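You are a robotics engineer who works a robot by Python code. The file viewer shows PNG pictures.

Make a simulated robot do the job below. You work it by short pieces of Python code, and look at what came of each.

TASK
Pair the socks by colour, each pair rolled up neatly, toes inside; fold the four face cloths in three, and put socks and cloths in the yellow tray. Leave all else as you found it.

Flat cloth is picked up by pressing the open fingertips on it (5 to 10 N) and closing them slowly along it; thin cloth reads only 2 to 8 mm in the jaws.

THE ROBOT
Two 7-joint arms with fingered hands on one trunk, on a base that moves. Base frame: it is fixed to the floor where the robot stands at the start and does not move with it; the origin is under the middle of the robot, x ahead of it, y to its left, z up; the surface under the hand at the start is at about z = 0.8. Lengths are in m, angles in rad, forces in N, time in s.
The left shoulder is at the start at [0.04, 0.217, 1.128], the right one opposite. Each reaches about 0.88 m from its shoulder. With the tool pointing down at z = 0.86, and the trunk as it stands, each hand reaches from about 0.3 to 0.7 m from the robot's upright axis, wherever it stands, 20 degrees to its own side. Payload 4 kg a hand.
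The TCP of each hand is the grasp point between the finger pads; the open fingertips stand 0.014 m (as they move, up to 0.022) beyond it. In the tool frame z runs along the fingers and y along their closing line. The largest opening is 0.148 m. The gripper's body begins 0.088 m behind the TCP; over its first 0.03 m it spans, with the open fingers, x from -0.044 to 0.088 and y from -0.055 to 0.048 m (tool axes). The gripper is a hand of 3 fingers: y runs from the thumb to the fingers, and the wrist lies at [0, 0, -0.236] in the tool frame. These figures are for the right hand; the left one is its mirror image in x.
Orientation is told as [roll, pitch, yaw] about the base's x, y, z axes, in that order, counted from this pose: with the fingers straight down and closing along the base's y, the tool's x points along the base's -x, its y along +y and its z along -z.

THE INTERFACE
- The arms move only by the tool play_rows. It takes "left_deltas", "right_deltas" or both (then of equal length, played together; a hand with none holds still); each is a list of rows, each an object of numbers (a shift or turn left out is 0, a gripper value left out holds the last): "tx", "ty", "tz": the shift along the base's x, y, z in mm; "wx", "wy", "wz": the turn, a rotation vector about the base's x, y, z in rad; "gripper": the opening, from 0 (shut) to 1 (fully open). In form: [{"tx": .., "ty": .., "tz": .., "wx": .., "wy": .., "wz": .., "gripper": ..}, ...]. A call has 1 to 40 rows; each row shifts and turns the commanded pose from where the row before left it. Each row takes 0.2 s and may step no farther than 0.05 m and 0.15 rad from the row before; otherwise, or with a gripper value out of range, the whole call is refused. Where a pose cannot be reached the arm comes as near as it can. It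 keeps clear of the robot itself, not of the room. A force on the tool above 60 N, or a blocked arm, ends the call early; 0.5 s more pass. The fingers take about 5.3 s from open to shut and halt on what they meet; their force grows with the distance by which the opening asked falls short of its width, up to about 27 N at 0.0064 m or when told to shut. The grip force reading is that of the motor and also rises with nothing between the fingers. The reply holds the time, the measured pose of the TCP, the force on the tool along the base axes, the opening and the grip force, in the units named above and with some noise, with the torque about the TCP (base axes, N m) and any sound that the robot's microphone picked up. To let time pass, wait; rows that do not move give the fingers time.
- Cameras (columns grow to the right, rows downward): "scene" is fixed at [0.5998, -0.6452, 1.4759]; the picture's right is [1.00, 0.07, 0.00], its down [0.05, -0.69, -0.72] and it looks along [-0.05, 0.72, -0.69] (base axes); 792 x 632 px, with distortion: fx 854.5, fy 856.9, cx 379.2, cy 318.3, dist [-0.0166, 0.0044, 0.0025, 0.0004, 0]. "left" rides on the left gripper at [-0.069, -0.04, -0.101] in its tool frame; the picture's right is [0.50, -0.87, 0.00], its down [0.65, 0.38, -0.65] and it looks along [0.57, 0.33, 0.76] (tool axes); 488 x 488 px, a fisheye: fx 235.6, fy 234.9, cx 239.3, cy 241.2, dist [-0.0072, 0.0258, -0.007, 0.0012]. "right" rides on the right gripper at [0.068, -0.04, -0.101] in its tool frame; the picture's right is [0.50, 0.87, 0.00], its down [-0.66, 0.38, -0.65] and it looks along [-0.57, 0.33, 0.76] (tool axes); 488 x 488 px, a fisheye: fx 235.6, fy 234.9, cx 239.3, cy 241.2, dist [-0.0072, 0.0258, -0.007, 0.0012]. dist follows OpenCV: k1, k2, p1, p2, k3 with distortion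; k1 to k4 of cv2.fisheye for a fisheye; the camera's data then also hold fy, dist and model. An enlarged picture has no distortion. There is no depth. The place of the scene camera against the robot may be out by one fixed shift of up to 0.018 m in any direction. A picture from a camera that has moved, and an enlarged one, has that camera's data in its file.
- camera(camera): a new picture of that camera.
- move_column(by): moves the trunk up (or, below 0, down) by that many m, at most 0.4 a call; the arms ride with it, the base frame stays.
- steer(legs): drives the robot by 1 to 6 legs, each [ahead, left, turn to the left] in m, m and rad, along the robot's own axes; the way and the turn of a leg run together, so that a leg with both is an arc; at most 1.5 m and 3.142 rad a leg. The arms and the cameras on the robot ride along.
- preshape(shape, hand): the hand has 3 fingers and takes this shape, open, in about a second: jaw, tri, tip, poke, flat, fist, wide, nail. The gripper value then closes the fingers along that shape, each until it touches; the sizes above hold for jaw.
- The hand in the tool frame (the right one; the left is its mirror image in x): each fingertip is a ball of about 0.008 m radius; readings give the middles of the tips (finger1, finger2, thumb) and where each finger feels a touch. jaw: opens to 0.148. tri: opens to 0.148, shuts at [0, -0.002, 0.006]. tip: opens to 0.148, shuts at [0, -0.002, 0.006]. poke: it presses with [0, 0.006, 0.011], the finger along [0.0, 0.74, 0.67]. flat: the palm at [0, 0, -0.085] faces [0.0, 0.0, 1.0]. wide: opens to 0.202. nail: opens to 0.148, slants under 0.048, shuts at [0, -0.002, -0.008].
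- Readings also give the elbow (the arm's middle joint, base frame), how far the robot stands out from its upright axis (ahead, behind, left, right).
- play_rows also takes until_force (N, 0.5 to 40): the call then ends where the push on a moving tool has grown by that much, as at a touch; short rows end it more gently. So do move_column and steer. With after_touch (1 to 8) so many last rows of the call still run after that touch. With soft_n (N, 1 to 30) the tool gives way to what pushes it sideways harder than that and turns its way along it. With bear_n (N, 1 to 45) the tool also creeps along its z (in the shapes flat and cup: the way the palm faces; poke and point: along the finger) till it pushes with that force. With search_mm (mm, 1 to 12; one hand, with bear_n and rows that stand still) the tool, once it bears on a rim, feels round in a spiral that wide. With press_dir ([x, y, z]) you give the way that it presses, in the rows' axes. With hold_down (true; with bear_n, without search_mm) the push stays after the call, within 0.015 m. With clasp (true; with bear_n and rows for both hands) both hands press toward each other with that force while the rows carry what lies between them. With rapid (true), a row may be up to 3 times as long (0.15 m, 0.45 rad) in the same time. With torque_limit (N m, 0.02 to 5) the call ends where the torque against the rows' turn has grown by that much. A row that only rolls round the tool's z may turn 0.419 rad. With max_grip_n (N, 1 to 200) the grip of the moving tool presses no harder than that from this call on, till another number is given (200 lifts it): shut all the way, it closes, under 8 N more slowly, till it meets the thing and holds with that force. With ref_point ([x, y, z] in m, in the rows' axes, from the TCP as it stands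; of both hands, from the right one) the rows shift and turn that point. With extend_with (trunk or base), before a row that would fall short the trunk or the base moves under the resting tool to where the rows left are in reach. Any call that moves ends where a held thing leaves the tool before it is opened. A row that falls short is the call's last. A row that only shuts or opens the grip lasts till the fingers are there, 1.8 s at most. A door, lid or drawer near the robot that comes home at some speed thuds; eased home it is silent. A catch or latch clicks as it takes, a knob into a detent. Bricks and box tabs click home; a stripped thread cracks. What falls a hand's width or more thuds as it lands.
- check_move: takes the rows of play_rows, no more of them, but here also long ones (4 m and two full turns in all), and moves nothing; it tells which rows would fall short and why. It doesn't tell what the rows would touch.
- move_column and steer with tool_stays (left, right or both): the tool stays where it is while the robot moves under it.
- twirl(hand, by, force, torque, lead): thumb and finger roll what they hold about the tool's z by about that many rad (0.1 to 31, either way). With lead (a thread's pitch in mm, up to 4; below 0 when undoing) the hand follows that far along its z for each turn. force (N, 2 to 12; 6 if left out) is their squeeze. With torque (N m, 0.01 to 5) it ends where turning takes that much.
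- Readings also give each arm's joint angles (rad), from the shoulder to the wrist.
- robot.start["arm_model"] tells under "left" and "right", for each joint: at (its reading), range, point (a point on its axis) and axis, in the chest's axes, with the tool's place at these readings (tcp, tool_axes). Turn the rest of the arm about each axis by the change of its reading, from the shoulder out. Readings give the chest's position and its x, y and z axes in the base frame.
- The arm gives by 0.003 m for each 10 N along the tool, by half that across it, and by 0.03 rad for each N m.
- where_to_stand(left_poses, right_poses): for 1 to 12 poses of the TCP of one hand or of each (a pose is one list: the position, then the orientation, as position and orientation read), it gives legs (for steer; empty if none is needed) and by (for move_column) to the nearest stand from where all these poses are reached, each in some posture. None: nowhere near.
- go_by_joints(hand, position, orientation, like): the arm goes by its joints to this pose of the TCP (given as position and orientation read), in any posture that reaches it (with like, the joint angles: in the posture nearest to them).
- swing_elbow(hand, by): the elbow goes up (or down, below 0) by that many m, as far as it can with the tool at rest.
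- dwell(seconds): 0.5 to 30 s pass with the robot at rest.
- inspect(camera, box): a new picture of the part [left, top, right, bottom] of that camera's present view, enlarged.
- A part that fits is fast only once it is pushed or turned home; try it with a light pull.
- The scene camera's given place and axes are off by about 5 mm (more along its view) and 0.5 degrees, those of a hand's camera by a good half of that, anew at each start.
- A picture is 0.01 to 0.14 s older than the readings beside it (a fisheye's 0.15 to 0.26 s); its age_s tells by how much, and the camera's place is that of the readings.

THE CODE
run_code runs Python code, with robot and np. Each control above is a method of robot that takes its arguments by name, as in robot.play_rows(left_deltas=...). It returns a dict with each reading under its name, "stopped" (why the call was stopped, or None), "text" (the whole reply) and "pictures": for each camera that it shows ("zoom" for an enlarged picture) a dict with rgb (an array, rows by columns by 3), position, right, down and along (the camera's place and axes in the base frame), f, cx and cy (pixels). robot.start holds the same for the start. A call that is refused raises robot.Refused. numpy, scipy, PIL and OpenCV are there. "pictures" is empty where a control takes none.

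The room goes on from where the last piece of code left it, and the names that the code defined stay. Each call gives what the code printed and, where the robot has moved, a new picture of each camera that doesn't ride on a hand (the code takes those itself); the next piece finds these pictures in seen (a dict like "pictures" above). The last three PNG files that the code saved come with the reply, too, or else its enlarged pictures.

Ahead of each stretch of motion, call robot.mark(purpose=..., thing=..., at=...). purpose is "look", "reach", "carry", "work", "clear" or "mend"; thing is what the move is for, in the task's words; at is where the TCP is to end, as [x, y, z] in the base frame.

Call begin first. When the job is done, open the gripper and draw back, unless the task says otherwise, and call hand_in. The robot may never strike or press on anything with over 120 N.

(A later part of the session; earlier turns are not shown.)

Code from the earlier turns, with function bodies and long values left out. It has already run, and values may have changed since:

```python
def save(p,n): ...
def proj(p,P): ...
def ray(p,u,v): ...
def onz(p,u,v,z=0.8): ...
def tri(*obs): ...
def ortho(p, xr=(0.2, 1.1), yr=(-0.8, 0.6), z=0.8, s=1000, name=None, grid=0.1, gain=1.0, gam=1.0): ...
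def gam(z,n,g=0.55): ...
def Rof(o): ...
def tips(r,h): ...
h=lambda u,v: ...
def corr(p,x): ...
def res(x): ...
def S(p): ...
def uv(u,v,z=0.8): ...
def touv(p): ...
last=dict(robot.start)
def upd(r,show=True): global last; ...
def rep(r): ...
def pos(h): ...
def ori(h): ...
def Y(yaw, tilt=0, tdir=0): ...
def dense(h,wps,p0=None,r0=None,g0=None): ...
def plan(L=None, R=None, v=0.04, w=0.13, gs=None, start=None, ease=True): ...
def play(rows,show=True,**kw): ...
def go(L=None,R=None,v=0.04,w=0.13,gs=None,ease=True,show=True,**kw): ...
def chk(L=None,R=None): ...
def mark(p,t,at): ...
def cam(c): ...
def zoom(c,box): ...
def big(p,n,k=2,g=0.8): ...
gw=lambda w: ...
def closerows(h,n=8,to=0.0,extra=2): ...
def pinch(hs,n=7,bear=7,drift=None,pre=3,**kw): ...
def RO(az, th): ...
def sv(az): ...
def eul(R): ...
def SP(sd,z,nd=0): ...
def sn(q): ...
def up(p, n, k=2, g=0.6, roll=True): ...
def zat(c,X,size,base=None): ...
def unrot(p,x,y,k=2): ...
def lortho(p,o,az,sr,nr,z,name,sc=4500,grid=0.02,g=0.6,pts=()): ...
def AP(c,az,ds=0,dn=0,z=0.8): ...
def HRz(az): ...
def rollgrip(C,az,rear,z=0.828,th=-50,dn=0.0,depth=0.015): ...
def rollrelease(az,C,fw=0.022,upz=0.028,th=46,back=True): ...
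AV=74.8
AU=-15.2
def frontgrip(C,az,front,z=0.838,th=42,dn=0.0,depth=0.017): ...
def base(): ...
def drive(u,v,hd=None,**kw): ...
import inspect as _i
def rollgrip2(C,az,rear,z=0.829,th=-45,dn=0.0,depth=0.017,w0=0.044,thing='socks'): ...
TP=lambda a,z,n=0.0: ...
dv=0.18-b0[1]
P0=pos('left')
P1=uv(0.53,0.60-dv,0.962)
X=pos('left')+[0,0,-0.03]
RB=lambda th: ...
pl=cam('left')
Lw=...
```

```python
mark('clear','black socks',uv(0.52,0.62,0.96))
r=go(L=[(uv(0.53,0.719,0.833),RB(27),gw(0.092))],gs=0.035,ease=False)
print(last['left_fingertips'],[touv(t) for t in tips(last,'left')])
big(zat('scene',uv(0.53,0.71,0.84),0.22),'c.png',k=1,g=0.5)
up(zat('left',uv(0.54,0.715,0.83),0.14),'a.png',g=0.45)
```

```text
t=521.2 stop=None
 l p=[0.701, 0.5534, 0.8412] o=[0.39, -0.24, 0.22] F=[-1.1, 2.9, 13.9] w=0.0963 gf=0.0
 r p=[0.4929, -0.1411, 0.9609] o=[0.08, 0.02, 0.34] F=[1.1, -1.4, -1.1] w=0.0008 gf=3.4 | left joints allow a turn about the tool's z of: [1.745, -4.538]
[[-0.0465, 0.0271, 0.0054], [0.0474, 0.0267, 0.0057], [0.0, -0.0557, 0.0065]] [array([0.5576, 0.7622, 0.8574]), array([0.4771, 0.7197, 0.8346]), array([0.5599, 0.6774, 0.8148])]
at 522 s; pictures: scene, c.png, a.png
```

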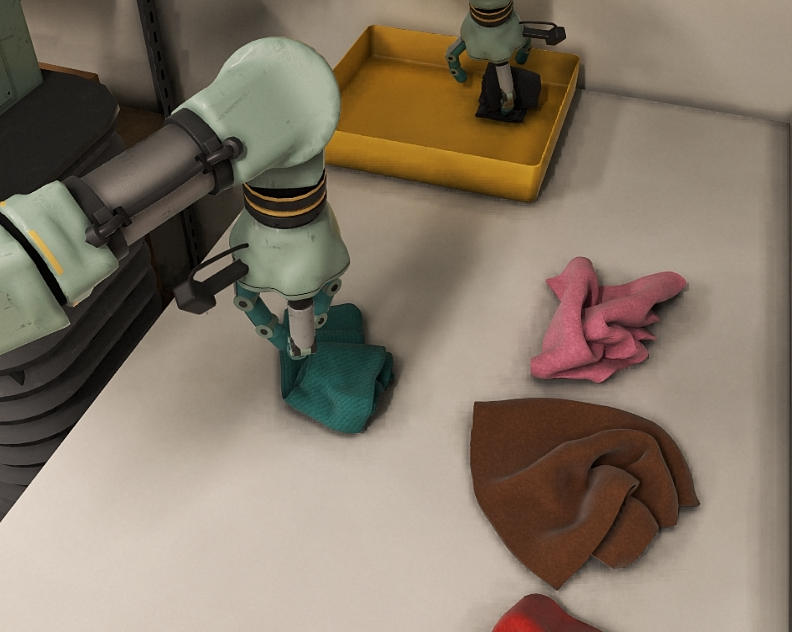

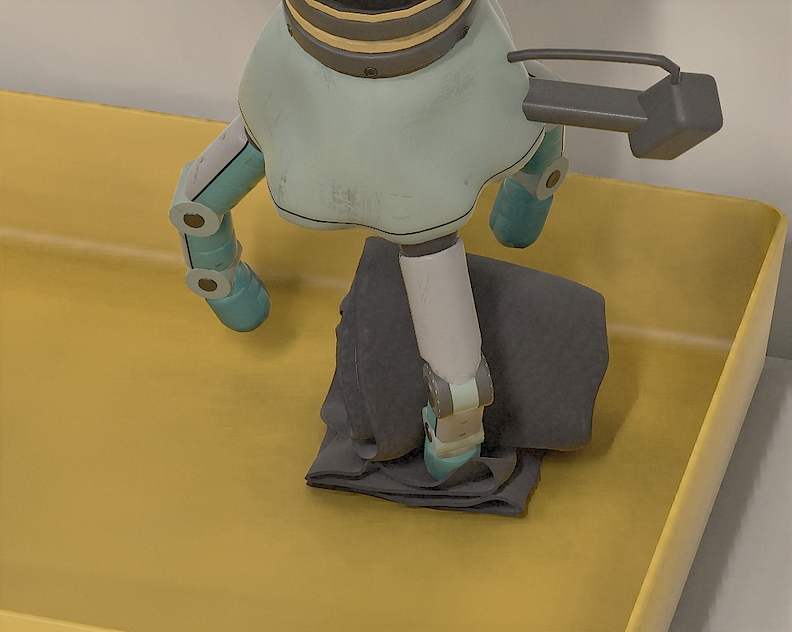

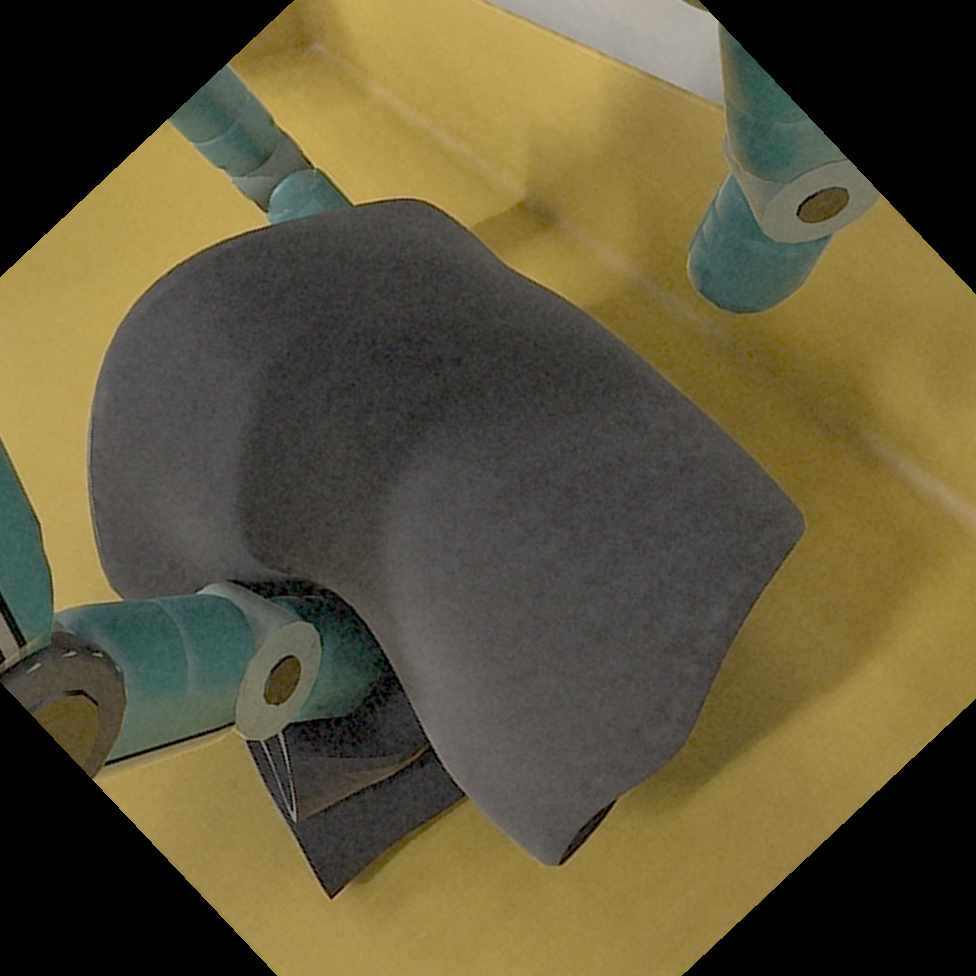

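```python
mark('carry','black socks',uv(0.53,0.736,0.836))
r=go(L=[(uv(0.53,0.736,0.8355),RB(27),gw(0.068))],gs=0.04,v=0.004,ease=False)
print([touv(t) for t in tips(last,'left')])
big(zat('scene',uv(0.53,0.71,0.84),0.22),'c.png',k=1,g=0.5)
up(zat('left',uv(0.54,0.735,0.83),0.14),'a.png',g=0.45)
```

```text
t=523.7 stop=None
 l p=[0.704, 0.5714, 0.8284] o=[0.44, -0.22, 0.2] F=[0.0, -1.2, 1.4] w=0.0395 gf=3.4
 r p=[0.4938, -0.1407, 0.9609] o=[0.08, 0.02, 0.34] F=[1.4, -1.3, -0.7] w=0.0000 gf=2.8 | left joints allow a turn about the tool's z of: [1.745, -4.538]
[array([0.5393, 0.7542, 0.836 ]), array([0.5103, 0.737 , 0.827 ]), array([0.5397, 0.7204, 0.8172])]
at 525 s; pictures: scene, c.png, a.png
```

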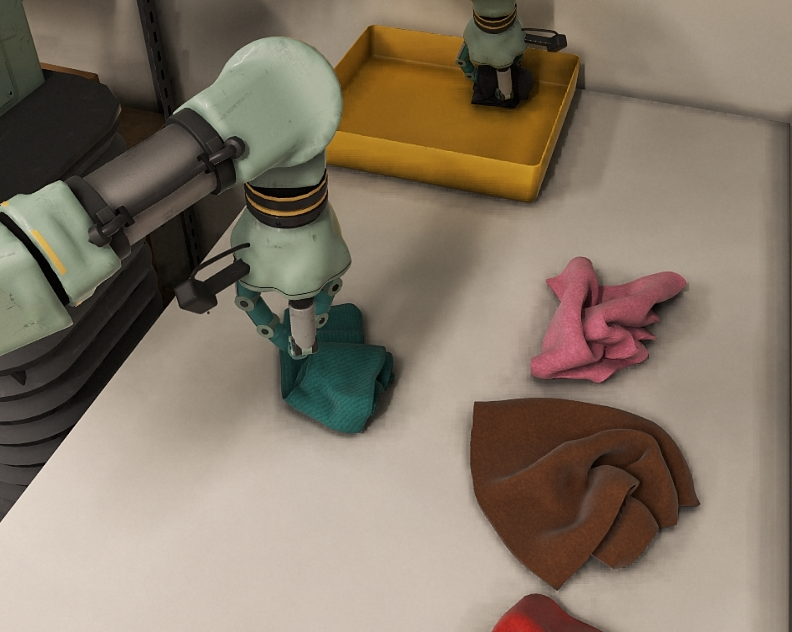

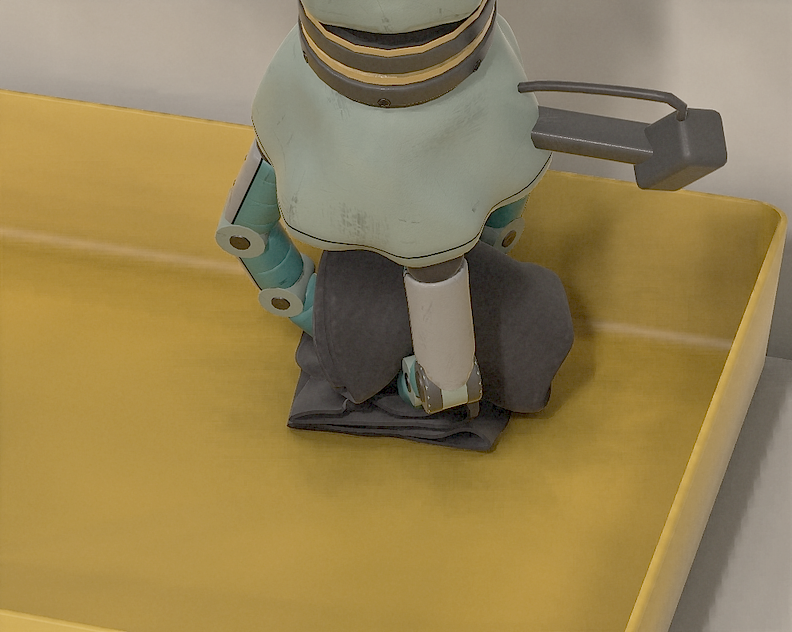

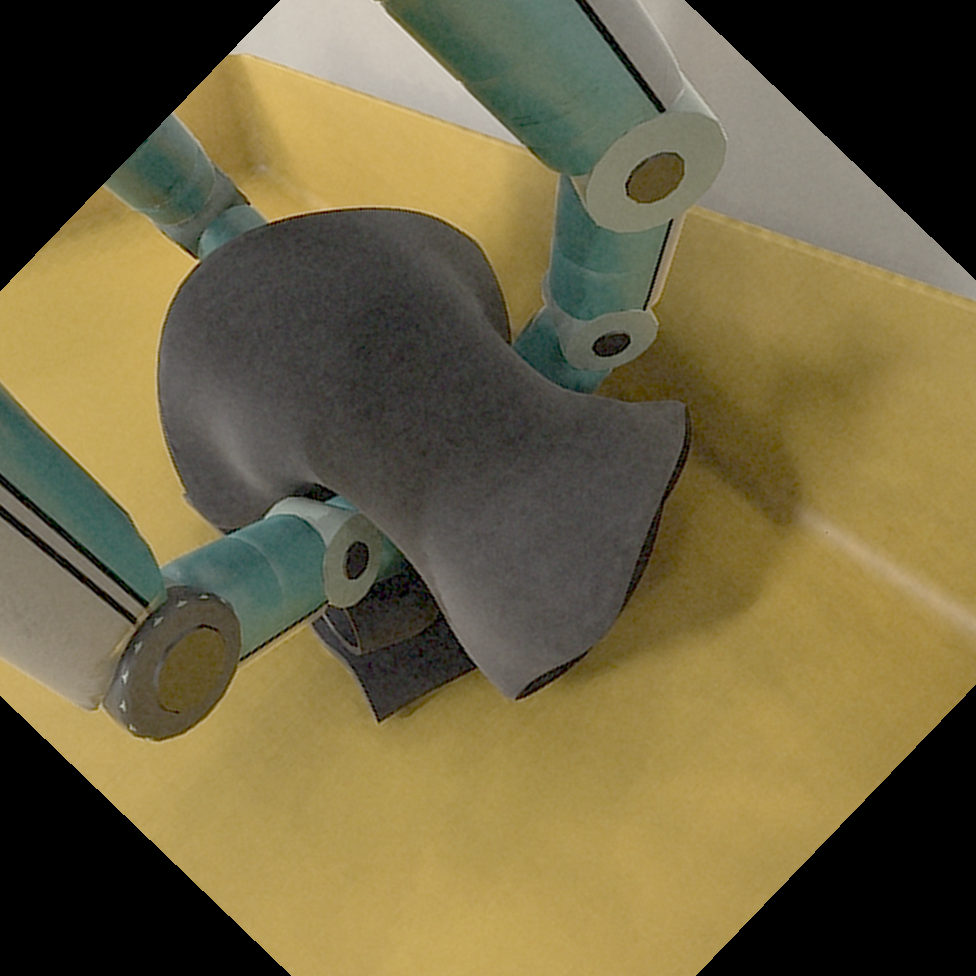

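```python
mark('clear','black socks',uv(0.50,0.60,0.96))
r=go(L=[(uv(0.519,0.729,0.848),RB(26),gw(0.088))],gs=0.04,v=0.004,ease=False)
print([touv(t) for t in tips(last,'left')])
r=go(L=[(uv(0.517,0.716,0.875),RB(20),gw(0.094)),(uv(0.51,0.68,0.93),RB(14))],v=0.02)
big(zat('scene',uv(0.53,0.73,0.83),0.2),'c.png',k=1,g=0.5)
up(zat('left',uv(0.54,0.735,0.83),0.18),'a.png',g=0.45)
```

```text
t=526.7 stop=None
 l p=[0.6919, 0.568, 0.8471] o=[0.4, -0.22, 0.22] F=[0.8, -0.3, -2.3] w=0.0883 gf=0.0
 r p=[0.4941, -0.1406, 0.9606] o=[0.08, 0.02, 0.34] F=[1.5, -1.3, -0.6] w=0.0001 gf=2.8 | left joints allow a turn about the tool's z of: [1.745, -4.538]
[array([0.5435, 0.7722, 0.8607]), array([0.4668, 0.7314, 0.842 ]), array([0.5451, 0.6911, 0.8215])]
t=528.9 stop=None
 l p=[0.6704, 0.522, 0.9301] o=[0.22, -0.12, 0.24] F=[0.3, -0.3, -0.9] w=0.0931 gf=0.1
 r p=[0.494, -0.1406, 0.9605] o=[0.08, 0.02, 0.34] F=[1.2, -1.3, -0.3] w=0.0001 gf=3.6 | left joints allow a turn about the tool's z of: [1.571, -4.712]
at 529 s; pictures: scene, c.png, a.png
```

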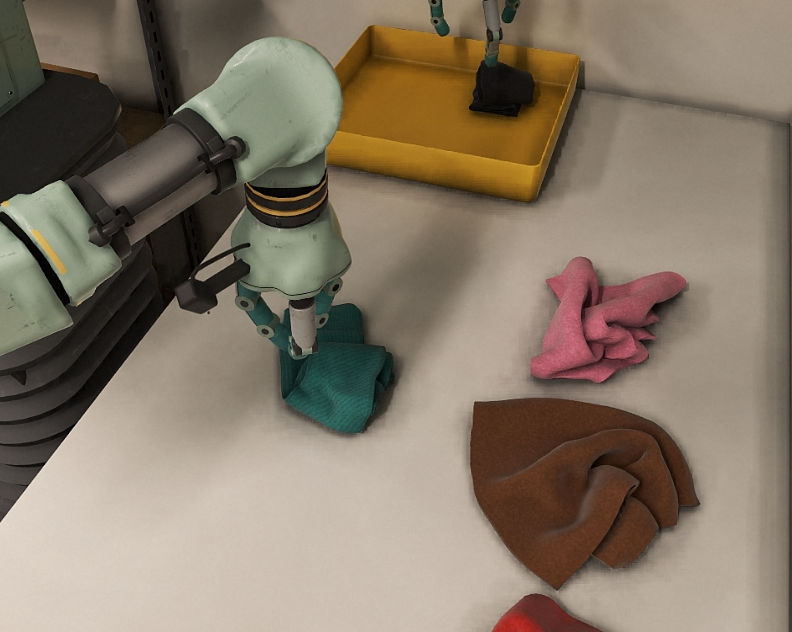

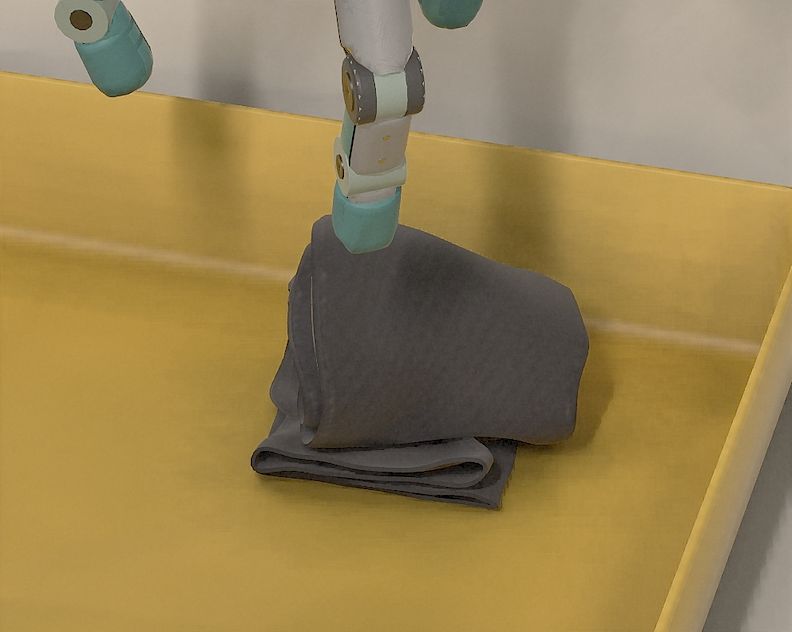

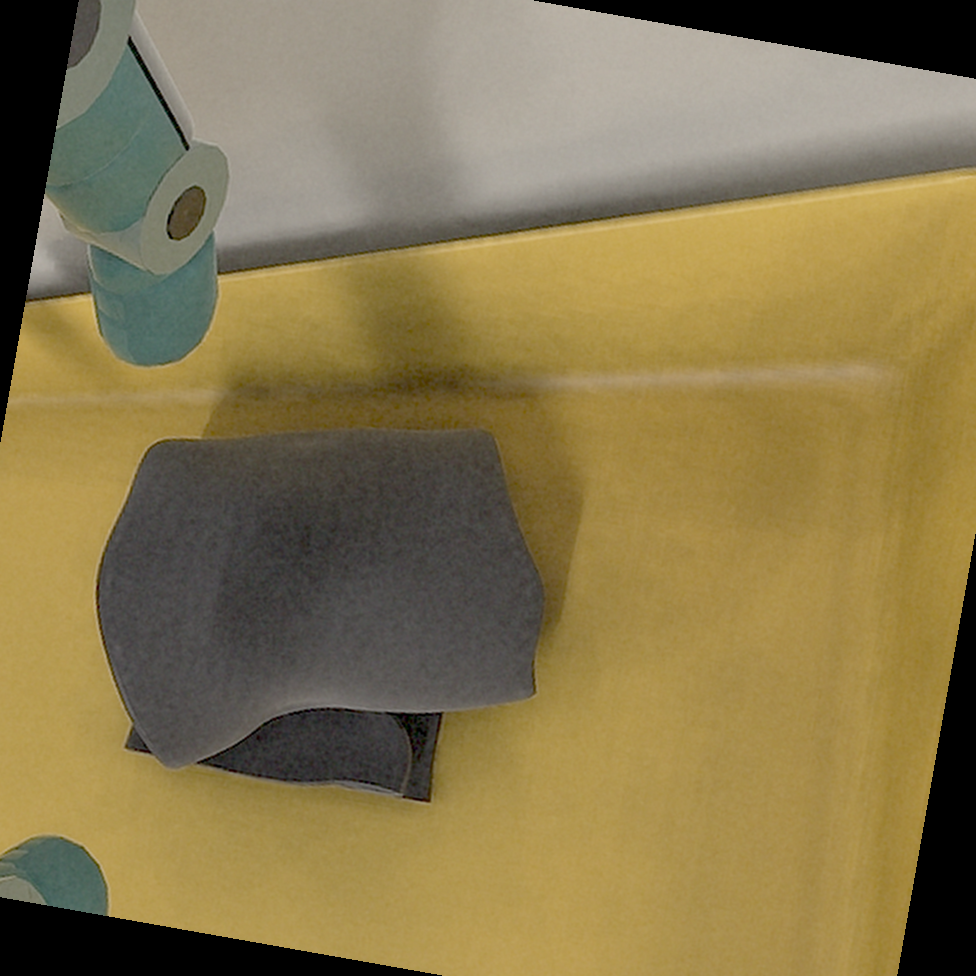

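```python
zl=zat('left',uv(0.54,0.72,0.83),0.24)
O0=np.array([0,0,0.8])
lortho(zl,O0,AU,(0.44,0.66),(0.62,0.82),0.82,'a.png',sc=3500,g=0.5)
pr=cam('right');up(zat('right',np.array([0.52,-0.03,0.82]),0.25),'b.png',g=0.6)
big(zat('scene',np.array([0.52,-0.03,0.82]),0.22),'c.png',k=1,g=0.6)
```

```text
at 529 s; pictures: a.png, b.png, c.png
```

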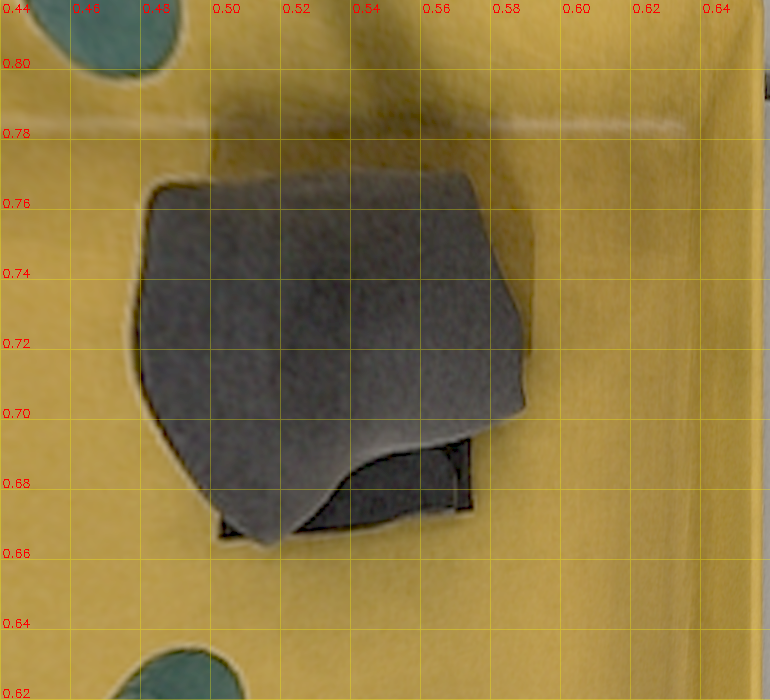

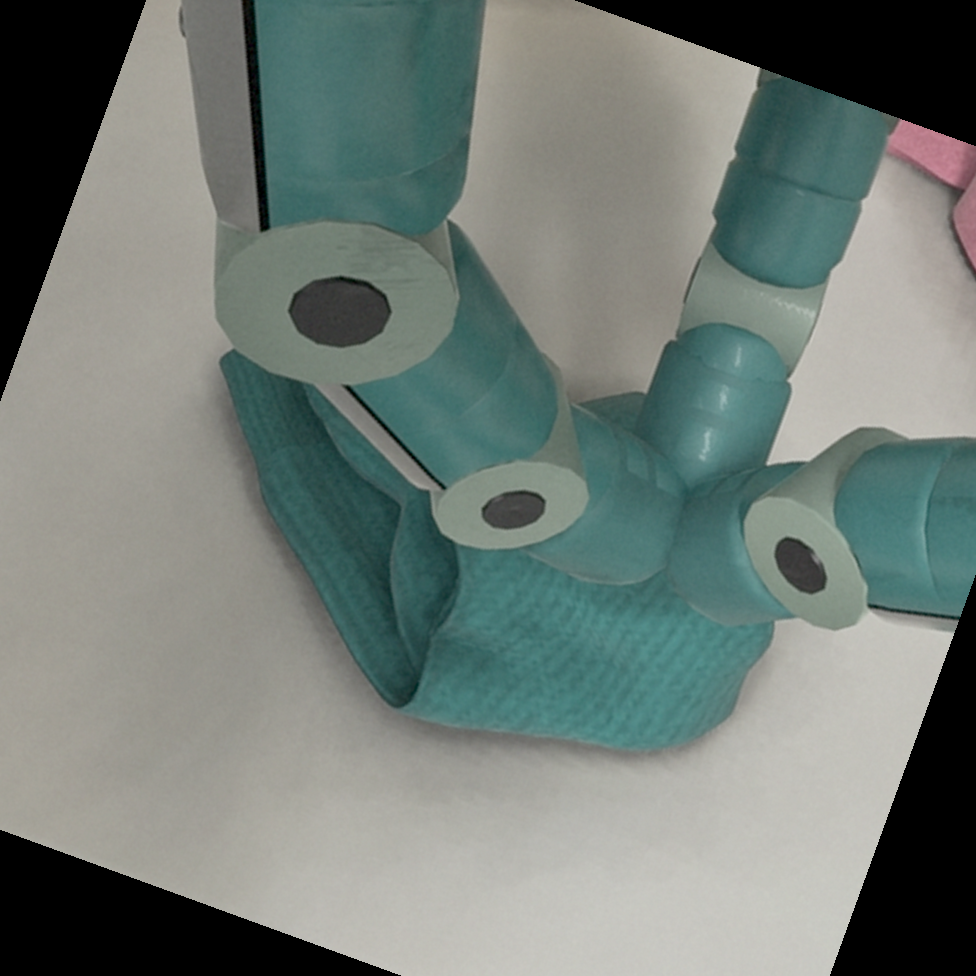

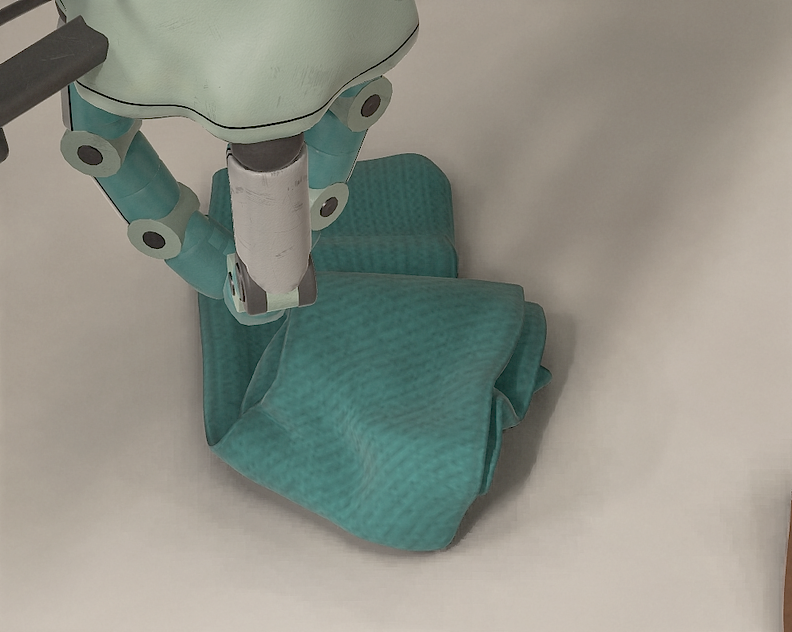

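```python
mark('reach','teal socks',[0.50,0.03,0.93])
drive(0.0,-0.2,0)
P0=pos('left');P1=np.array([0.50,0.04,0.94])
Lw=[(P0+(P1-P0)*f,Y(14.8+170*f,14*(1-f),AV+180),gw(0.093-0.045*f)) for f in (0.25,0.5,0.75,1.0)]
r=go(L=Lw,w=0.14)
Xt=np.array([0.51,-0.03,0.82])
zs=zat('scene',Xt,0.24);zl=zat('left',Xt,0.24)
big(zs,'c.png',k=1,g=0.6);up(zl,'a.png',g=0.7)
t2=np.array([0.50,-0.03,0.8])
lortho(zl,t2,90,(-0.12,0.12),(-0.1,0.08),0.815,'b.png',sc=4000,g=0.7)
```

```text
t=531.8 stop=None
 l p=[0.5909, 0.2202, 0.9296] o=[0.22, -0.12, 0.24] F=[0.1, -0.6, -0.4] w=0.0931 gf=0.1
 r p=[0.4163, -0.4432, 0.9605] o=[0.08, 0.02, 0.34] F=[0.3, -0.5, -0.3] w=0.0000 gf=3.2 | 
base [ 0.0012 -0.2024  0.    ] -0.5563393660976409 [0.62, 0.28, 0.64, 0.43]
t=536.8 stop=None
 l p=[0.4988, 0.04, 0.9409] o=[0.0, -0.0, -3.06] F=[0.5, -0.4, -0.3] w=0.0479 gf=0.1
 r p=[0.416, -0.444, 0.9605] o=[0.08, 0.02, 0.34] F=[-0.2, -0.4, -0.4] w=0.0000 gf=2.9 | left joints allow a turn about the tool's z of: [5.061, -1.571]
at 537 s; pictures: scene, c.png, a.png, b.png
```

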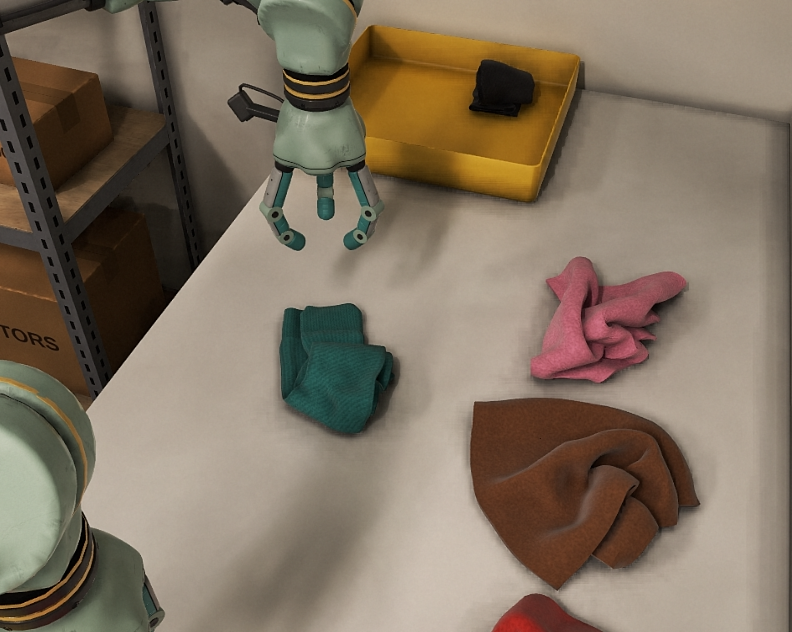

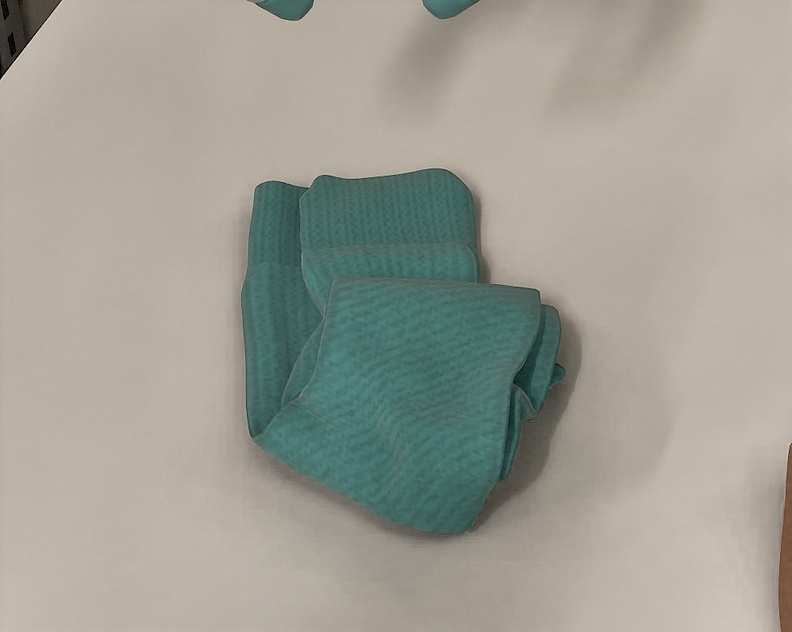

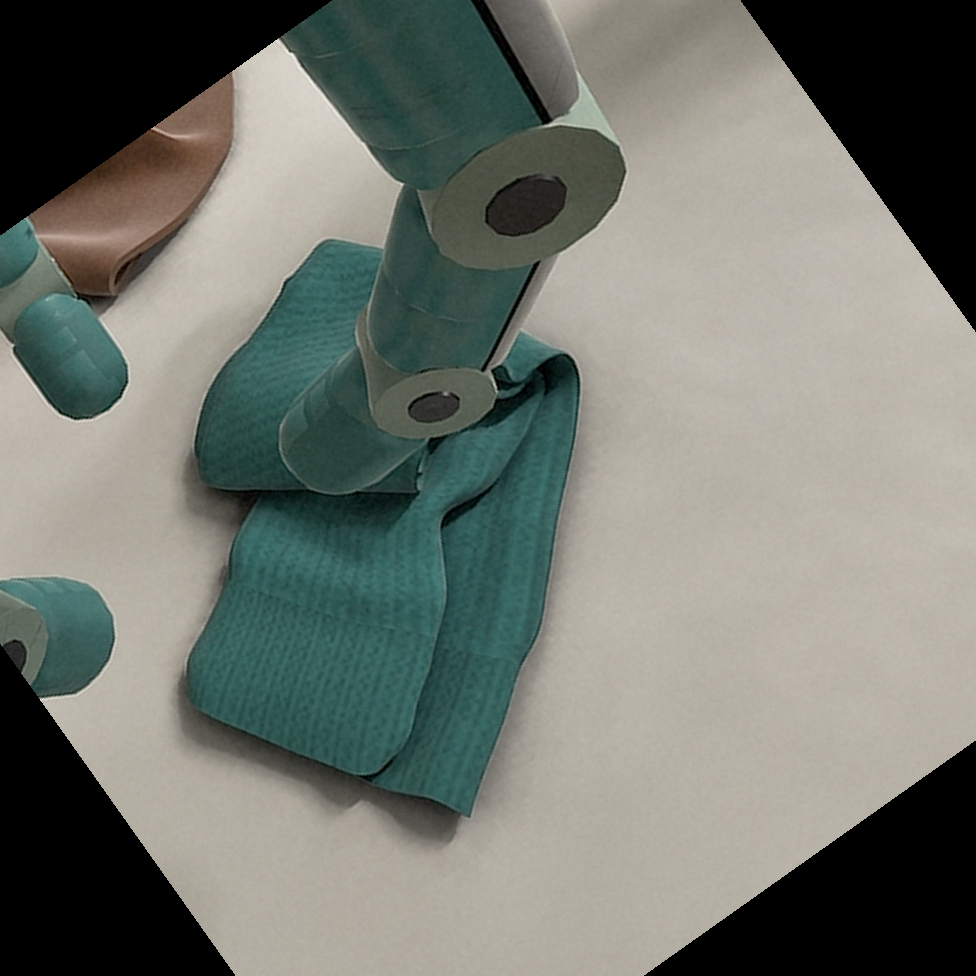

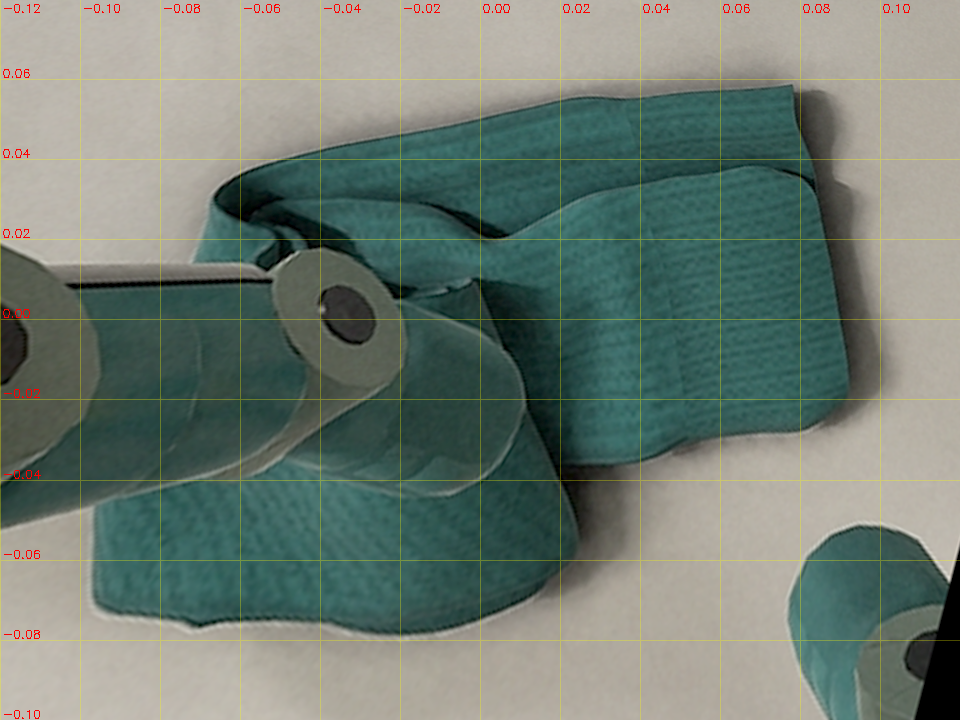

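```python
up(zat('left',np.array([0.49,0.04,0.81]),0.12),'a.png',g=0.6)
big(zat('scene',np.array([0.51,-0.03,0.82]),0.15),'c.png',k=2,g=0.6)
up(zat('right',np.array([0.51,-0.04,0.82]),0.2),'b.png',g=0.6)
```

```text
at 537 s; pictures: a.png, c.png, b.png
```

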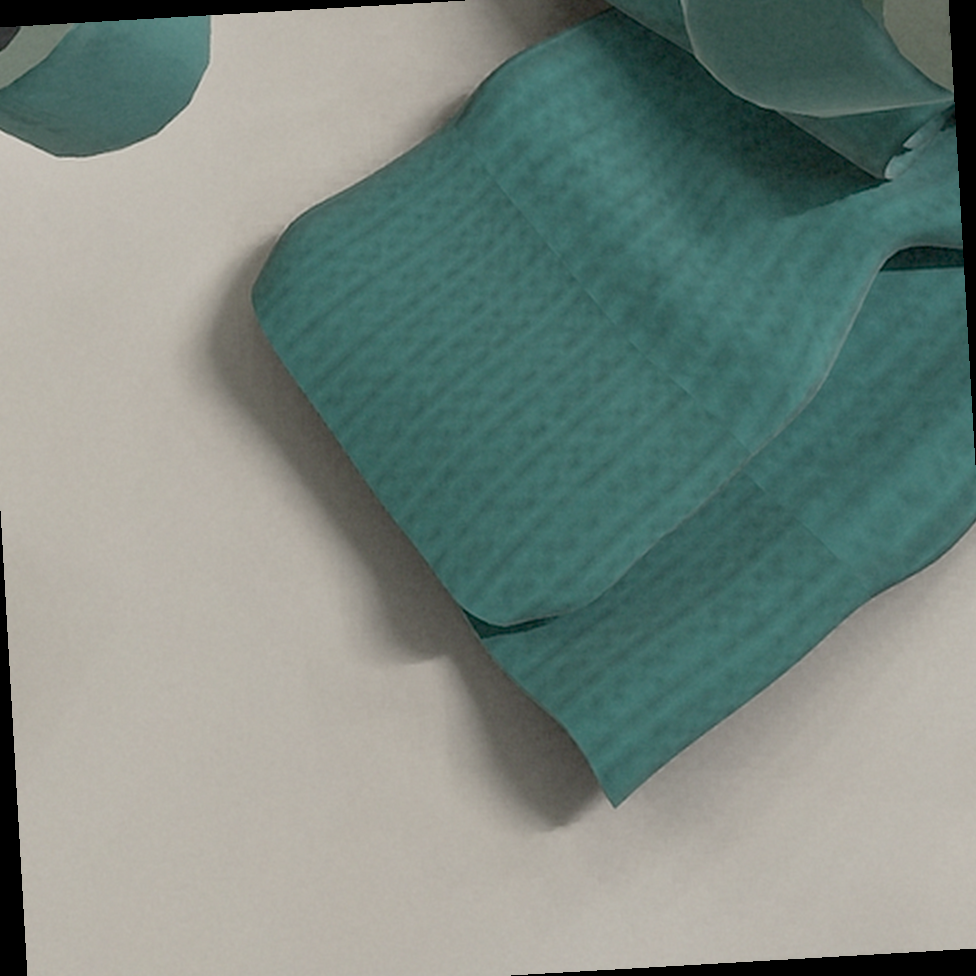

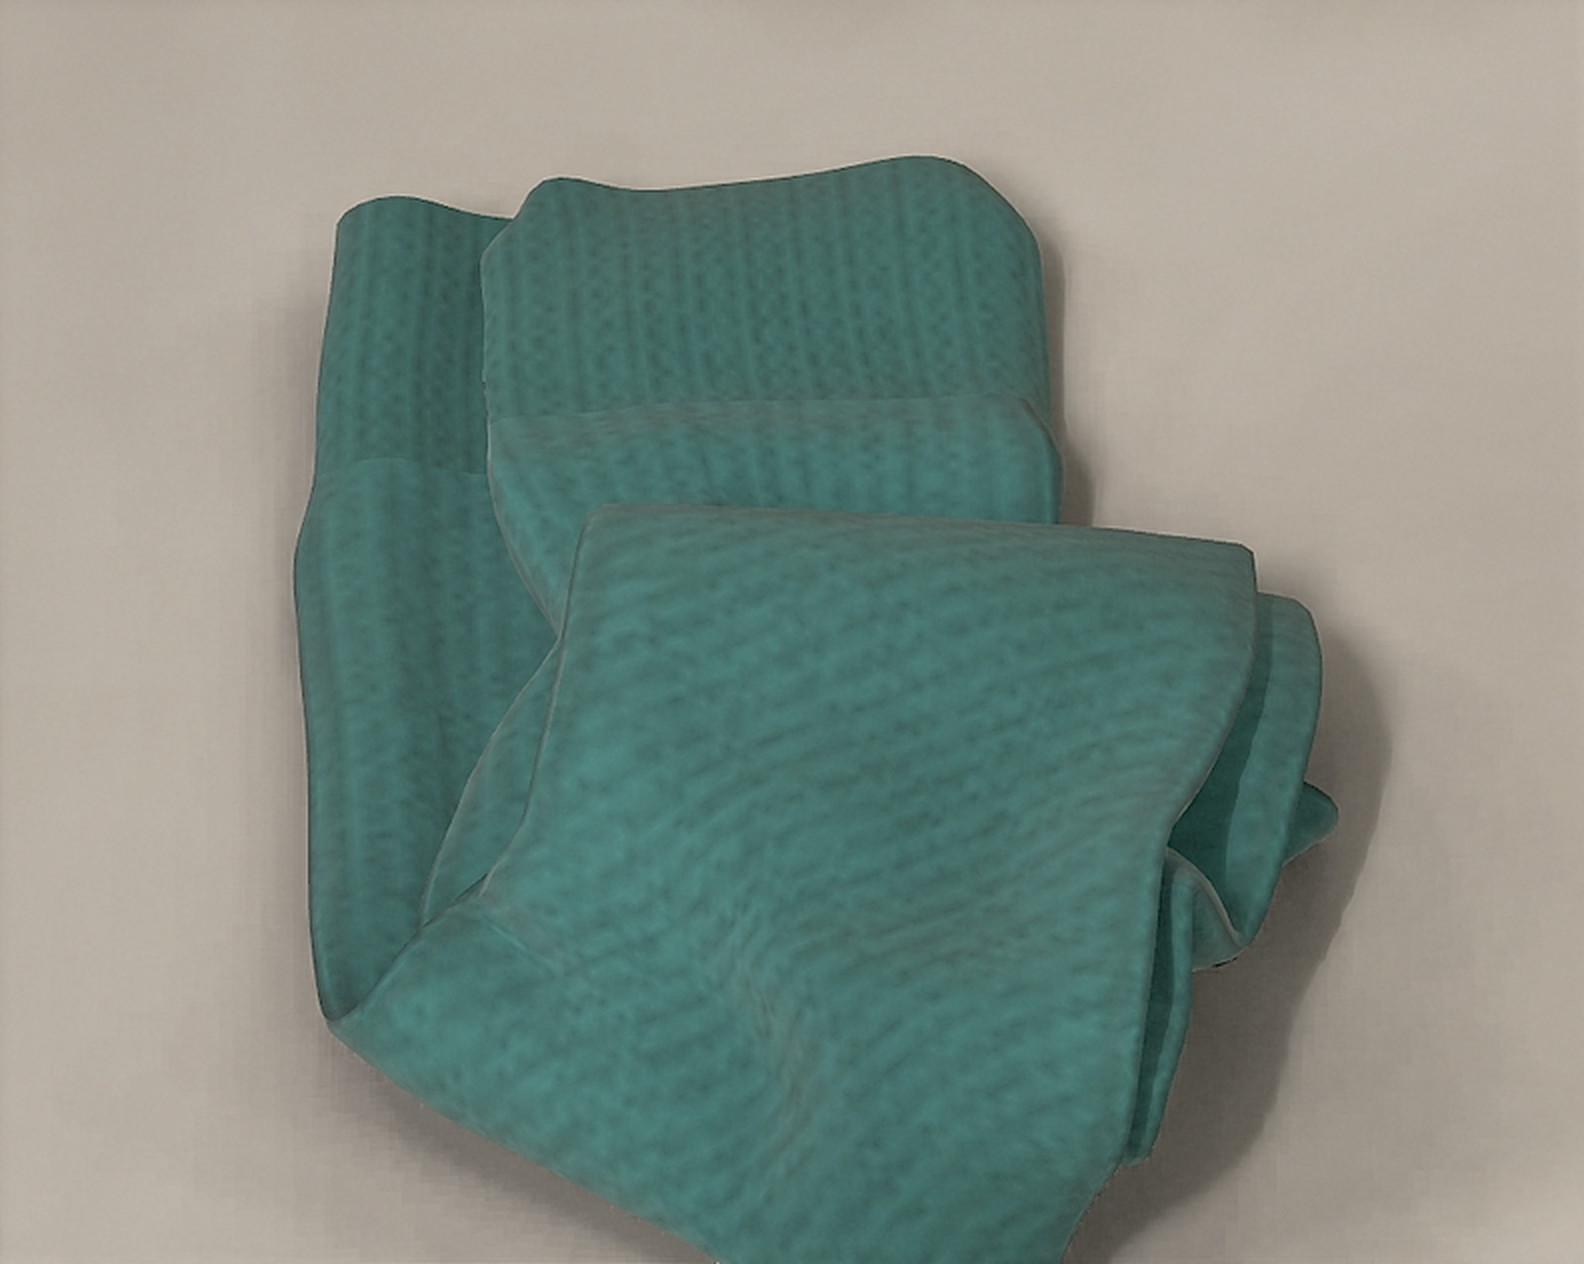

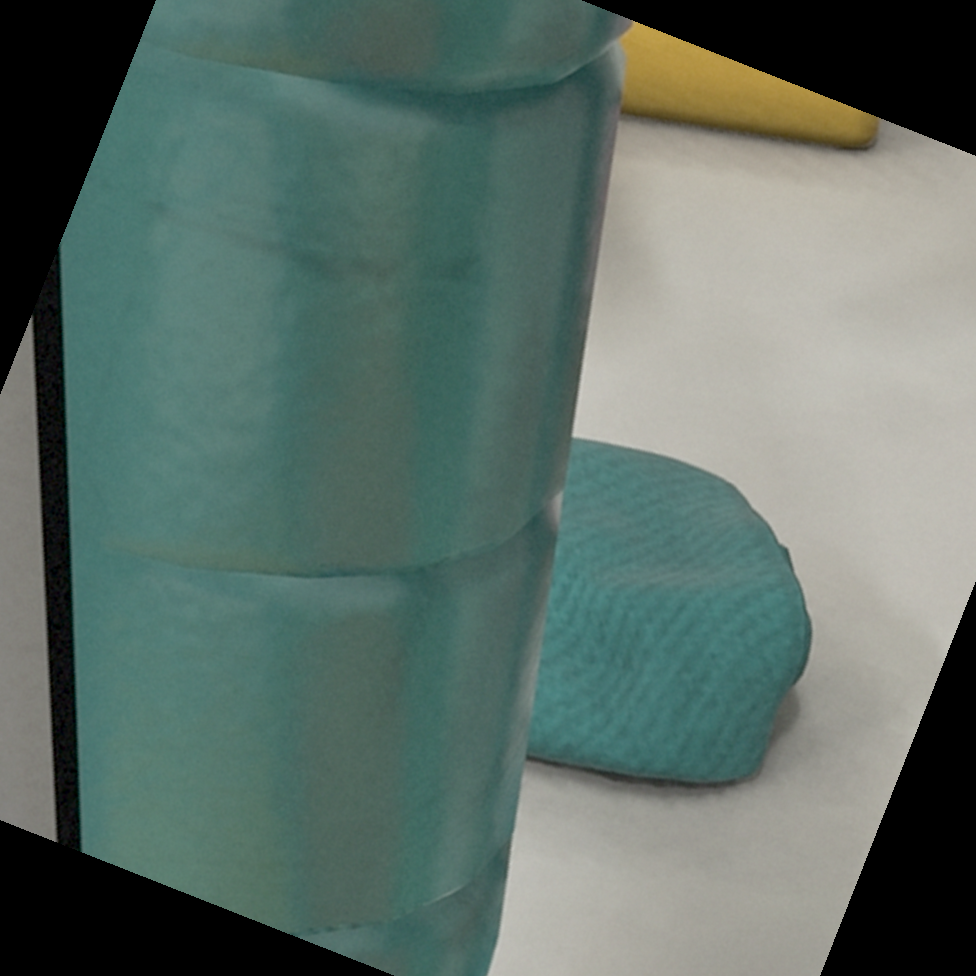

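```python
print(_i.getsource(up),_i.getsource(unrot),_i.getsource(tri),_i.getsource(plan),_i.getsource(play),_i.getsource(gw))
zs=zat('scene',np.array([0.51,-0.03,0.82]),0.15)
zl=zat('left',np.array([0.49,0.04,0.81]),0.12); up(zl,'a.png',g=0.6)
```

```text
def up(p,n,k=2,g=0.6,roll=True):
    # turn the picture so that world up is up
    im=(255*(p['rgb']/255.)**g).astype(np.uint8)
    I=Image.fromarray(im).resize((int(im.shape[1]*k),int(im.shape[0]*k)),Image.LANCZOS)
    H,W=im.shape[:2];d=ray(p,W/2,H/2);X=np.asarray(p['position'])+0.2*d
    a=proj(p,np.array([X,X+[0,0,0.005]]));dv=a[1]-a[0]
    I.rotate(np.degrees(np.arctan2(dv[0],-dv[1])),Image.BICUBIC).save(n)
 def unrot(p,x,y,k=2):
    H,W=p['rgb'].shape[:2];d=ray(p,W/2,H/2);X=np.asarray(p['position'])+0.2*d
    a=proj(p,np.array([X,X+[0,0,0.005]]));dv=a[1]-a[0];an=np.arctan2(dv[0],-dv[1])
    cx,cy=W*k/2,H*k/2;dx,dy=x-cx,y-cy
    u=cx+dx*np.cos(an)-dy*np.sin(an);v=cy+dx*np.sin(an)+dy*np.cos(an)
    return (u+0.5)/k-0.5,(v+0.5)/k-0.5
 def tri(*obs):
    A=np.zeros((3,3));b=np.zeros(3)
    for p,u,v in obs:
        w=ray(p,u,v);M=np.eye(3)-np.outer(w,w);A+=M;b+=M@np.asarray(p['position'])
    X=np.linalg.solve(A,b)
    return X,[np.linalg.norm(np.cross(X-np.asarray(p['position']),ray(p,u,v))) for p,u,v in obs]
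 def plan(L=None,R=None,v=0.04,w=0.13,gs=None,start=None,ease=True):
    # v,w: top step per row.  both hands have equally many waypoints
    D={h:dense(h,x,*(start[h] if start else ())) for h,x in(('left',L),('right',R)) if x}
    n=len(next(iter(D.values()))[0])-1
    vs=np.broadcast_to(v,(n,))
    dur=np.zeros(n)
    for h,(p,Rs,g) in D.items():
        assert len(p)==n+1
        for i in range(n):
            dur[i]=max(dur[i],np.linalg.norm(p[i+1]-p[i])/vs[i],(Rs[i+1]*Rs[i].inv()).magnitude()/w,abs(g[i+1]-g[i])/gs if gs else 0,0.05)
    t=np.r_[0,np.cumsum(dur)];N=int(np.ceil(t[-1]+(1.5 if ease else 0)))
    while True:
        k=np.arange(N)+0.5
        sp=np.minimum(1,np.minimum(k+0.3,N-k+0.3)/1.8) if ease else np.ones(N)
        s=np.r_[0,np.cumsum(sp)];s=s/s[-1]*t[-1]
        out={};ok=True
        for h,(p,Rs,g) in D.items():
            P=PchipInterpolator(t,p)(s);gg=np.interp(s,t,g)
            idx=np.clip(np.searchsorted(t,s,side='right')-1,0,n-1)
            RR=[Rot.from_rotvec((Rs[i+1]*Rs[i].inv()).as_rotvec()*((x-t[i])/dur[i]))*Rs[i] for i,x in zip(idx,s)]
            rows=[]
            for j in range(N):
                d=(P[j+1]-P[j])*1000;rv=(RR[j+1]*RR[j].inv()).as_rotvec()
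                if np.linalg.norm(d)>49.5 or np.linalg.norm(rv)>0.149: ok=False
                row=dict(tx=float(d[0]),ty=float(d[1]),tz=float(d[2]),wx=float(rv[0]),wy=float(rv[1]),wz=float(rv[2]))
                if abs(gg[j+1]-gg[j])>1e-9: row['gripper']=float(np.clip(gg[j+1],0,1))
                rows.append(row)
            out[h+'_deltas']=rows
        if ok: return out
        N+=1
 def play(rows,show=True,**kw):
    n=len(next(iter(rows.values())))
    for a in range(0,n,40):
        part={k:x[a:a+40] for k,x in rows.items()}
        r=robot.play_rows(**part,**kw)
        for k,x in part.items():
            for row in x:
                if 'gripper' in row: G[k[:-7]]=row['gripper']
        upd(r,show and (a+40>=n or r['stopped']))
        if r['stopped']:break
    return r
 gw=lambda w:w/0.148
at 537 s; pictures: a.png
```

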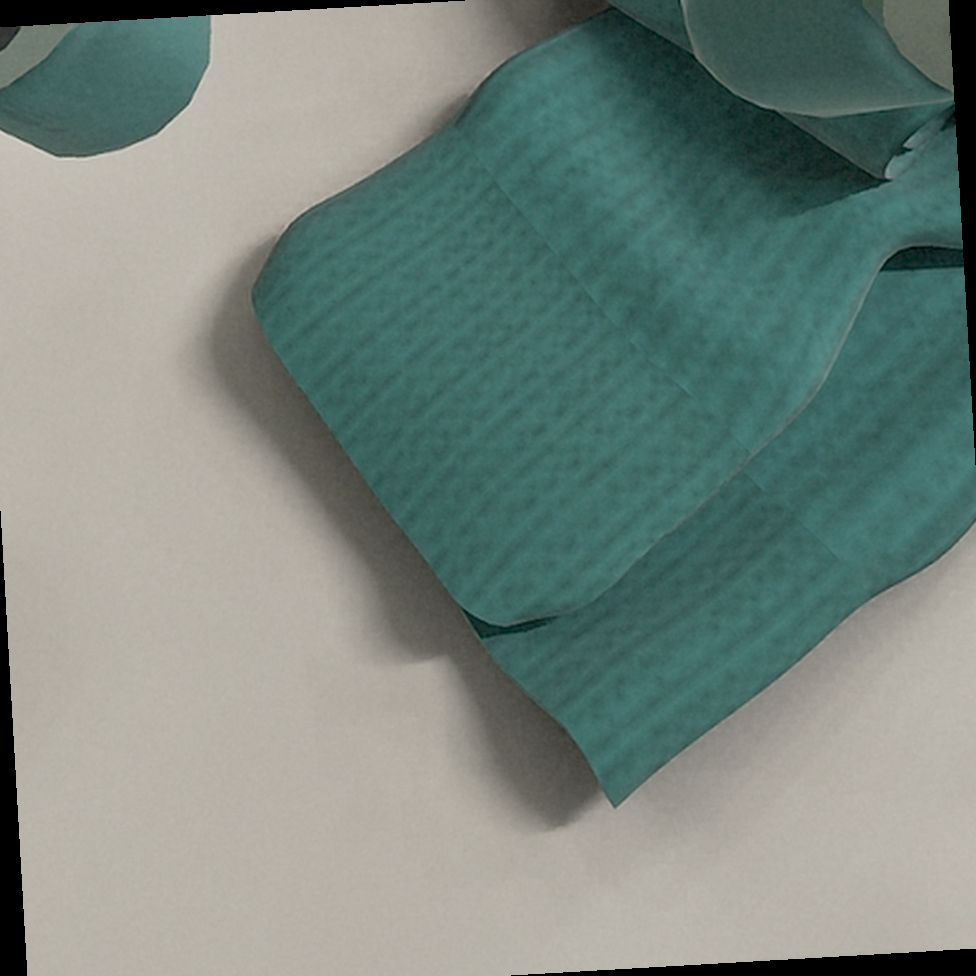

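```python
def T2(a,b): 
    X,e=tri((zs,a[0]/2,a[1]/2),(zl,*unrot(zl,*b))); print(np.round(X,4),np.round(e,4)); return X
T2((590,515),(888,178))   # core front-left
T2((338,222),(615,805))   # lower cuff left corner
T2((315,475),(845,565))   # lower cuff seam left
T2((492,420),(752,455))   # upper cuff seam left
T2((1030,400),(462,132))  # upper seam right
zl2=zat('left',Xt,0.24); up(zl2,'a.png',g=0.7)
zs2=zat('scene',Xt,0.24)
for a,b in [((250,437),(572,358)),((465,533),(325,240)),((540,292),(197,450))]:
    X,e=tri((zs2,*a),(zl2,*unrot(zl2,*b))); print(np.round(X,4),np.round(e,4))
```

```text
[ 0.4852 -0.0241  0.8328] [0.0003 0.0003]
[0.4424 0.0476 0.8108] [0.0007 0.0007]
[0.4483 0.0048 0.8091] [0.0019 0.0019]
[0.4673 0.0096 0.8143] [0.0007 0.0007]
[0.532  0.0206 0.8097] [0.0015 0.0015]
[ 0.4647 -0.0923  0.8202] [0.002 0.002]
[ 0.5555 -0.1243  0.8195] [0.0131 0.0131]
[ 0.5636 -0.0142  0.821 ] [0.0004 0.0004]
at 537 s; pictures: a.png
```

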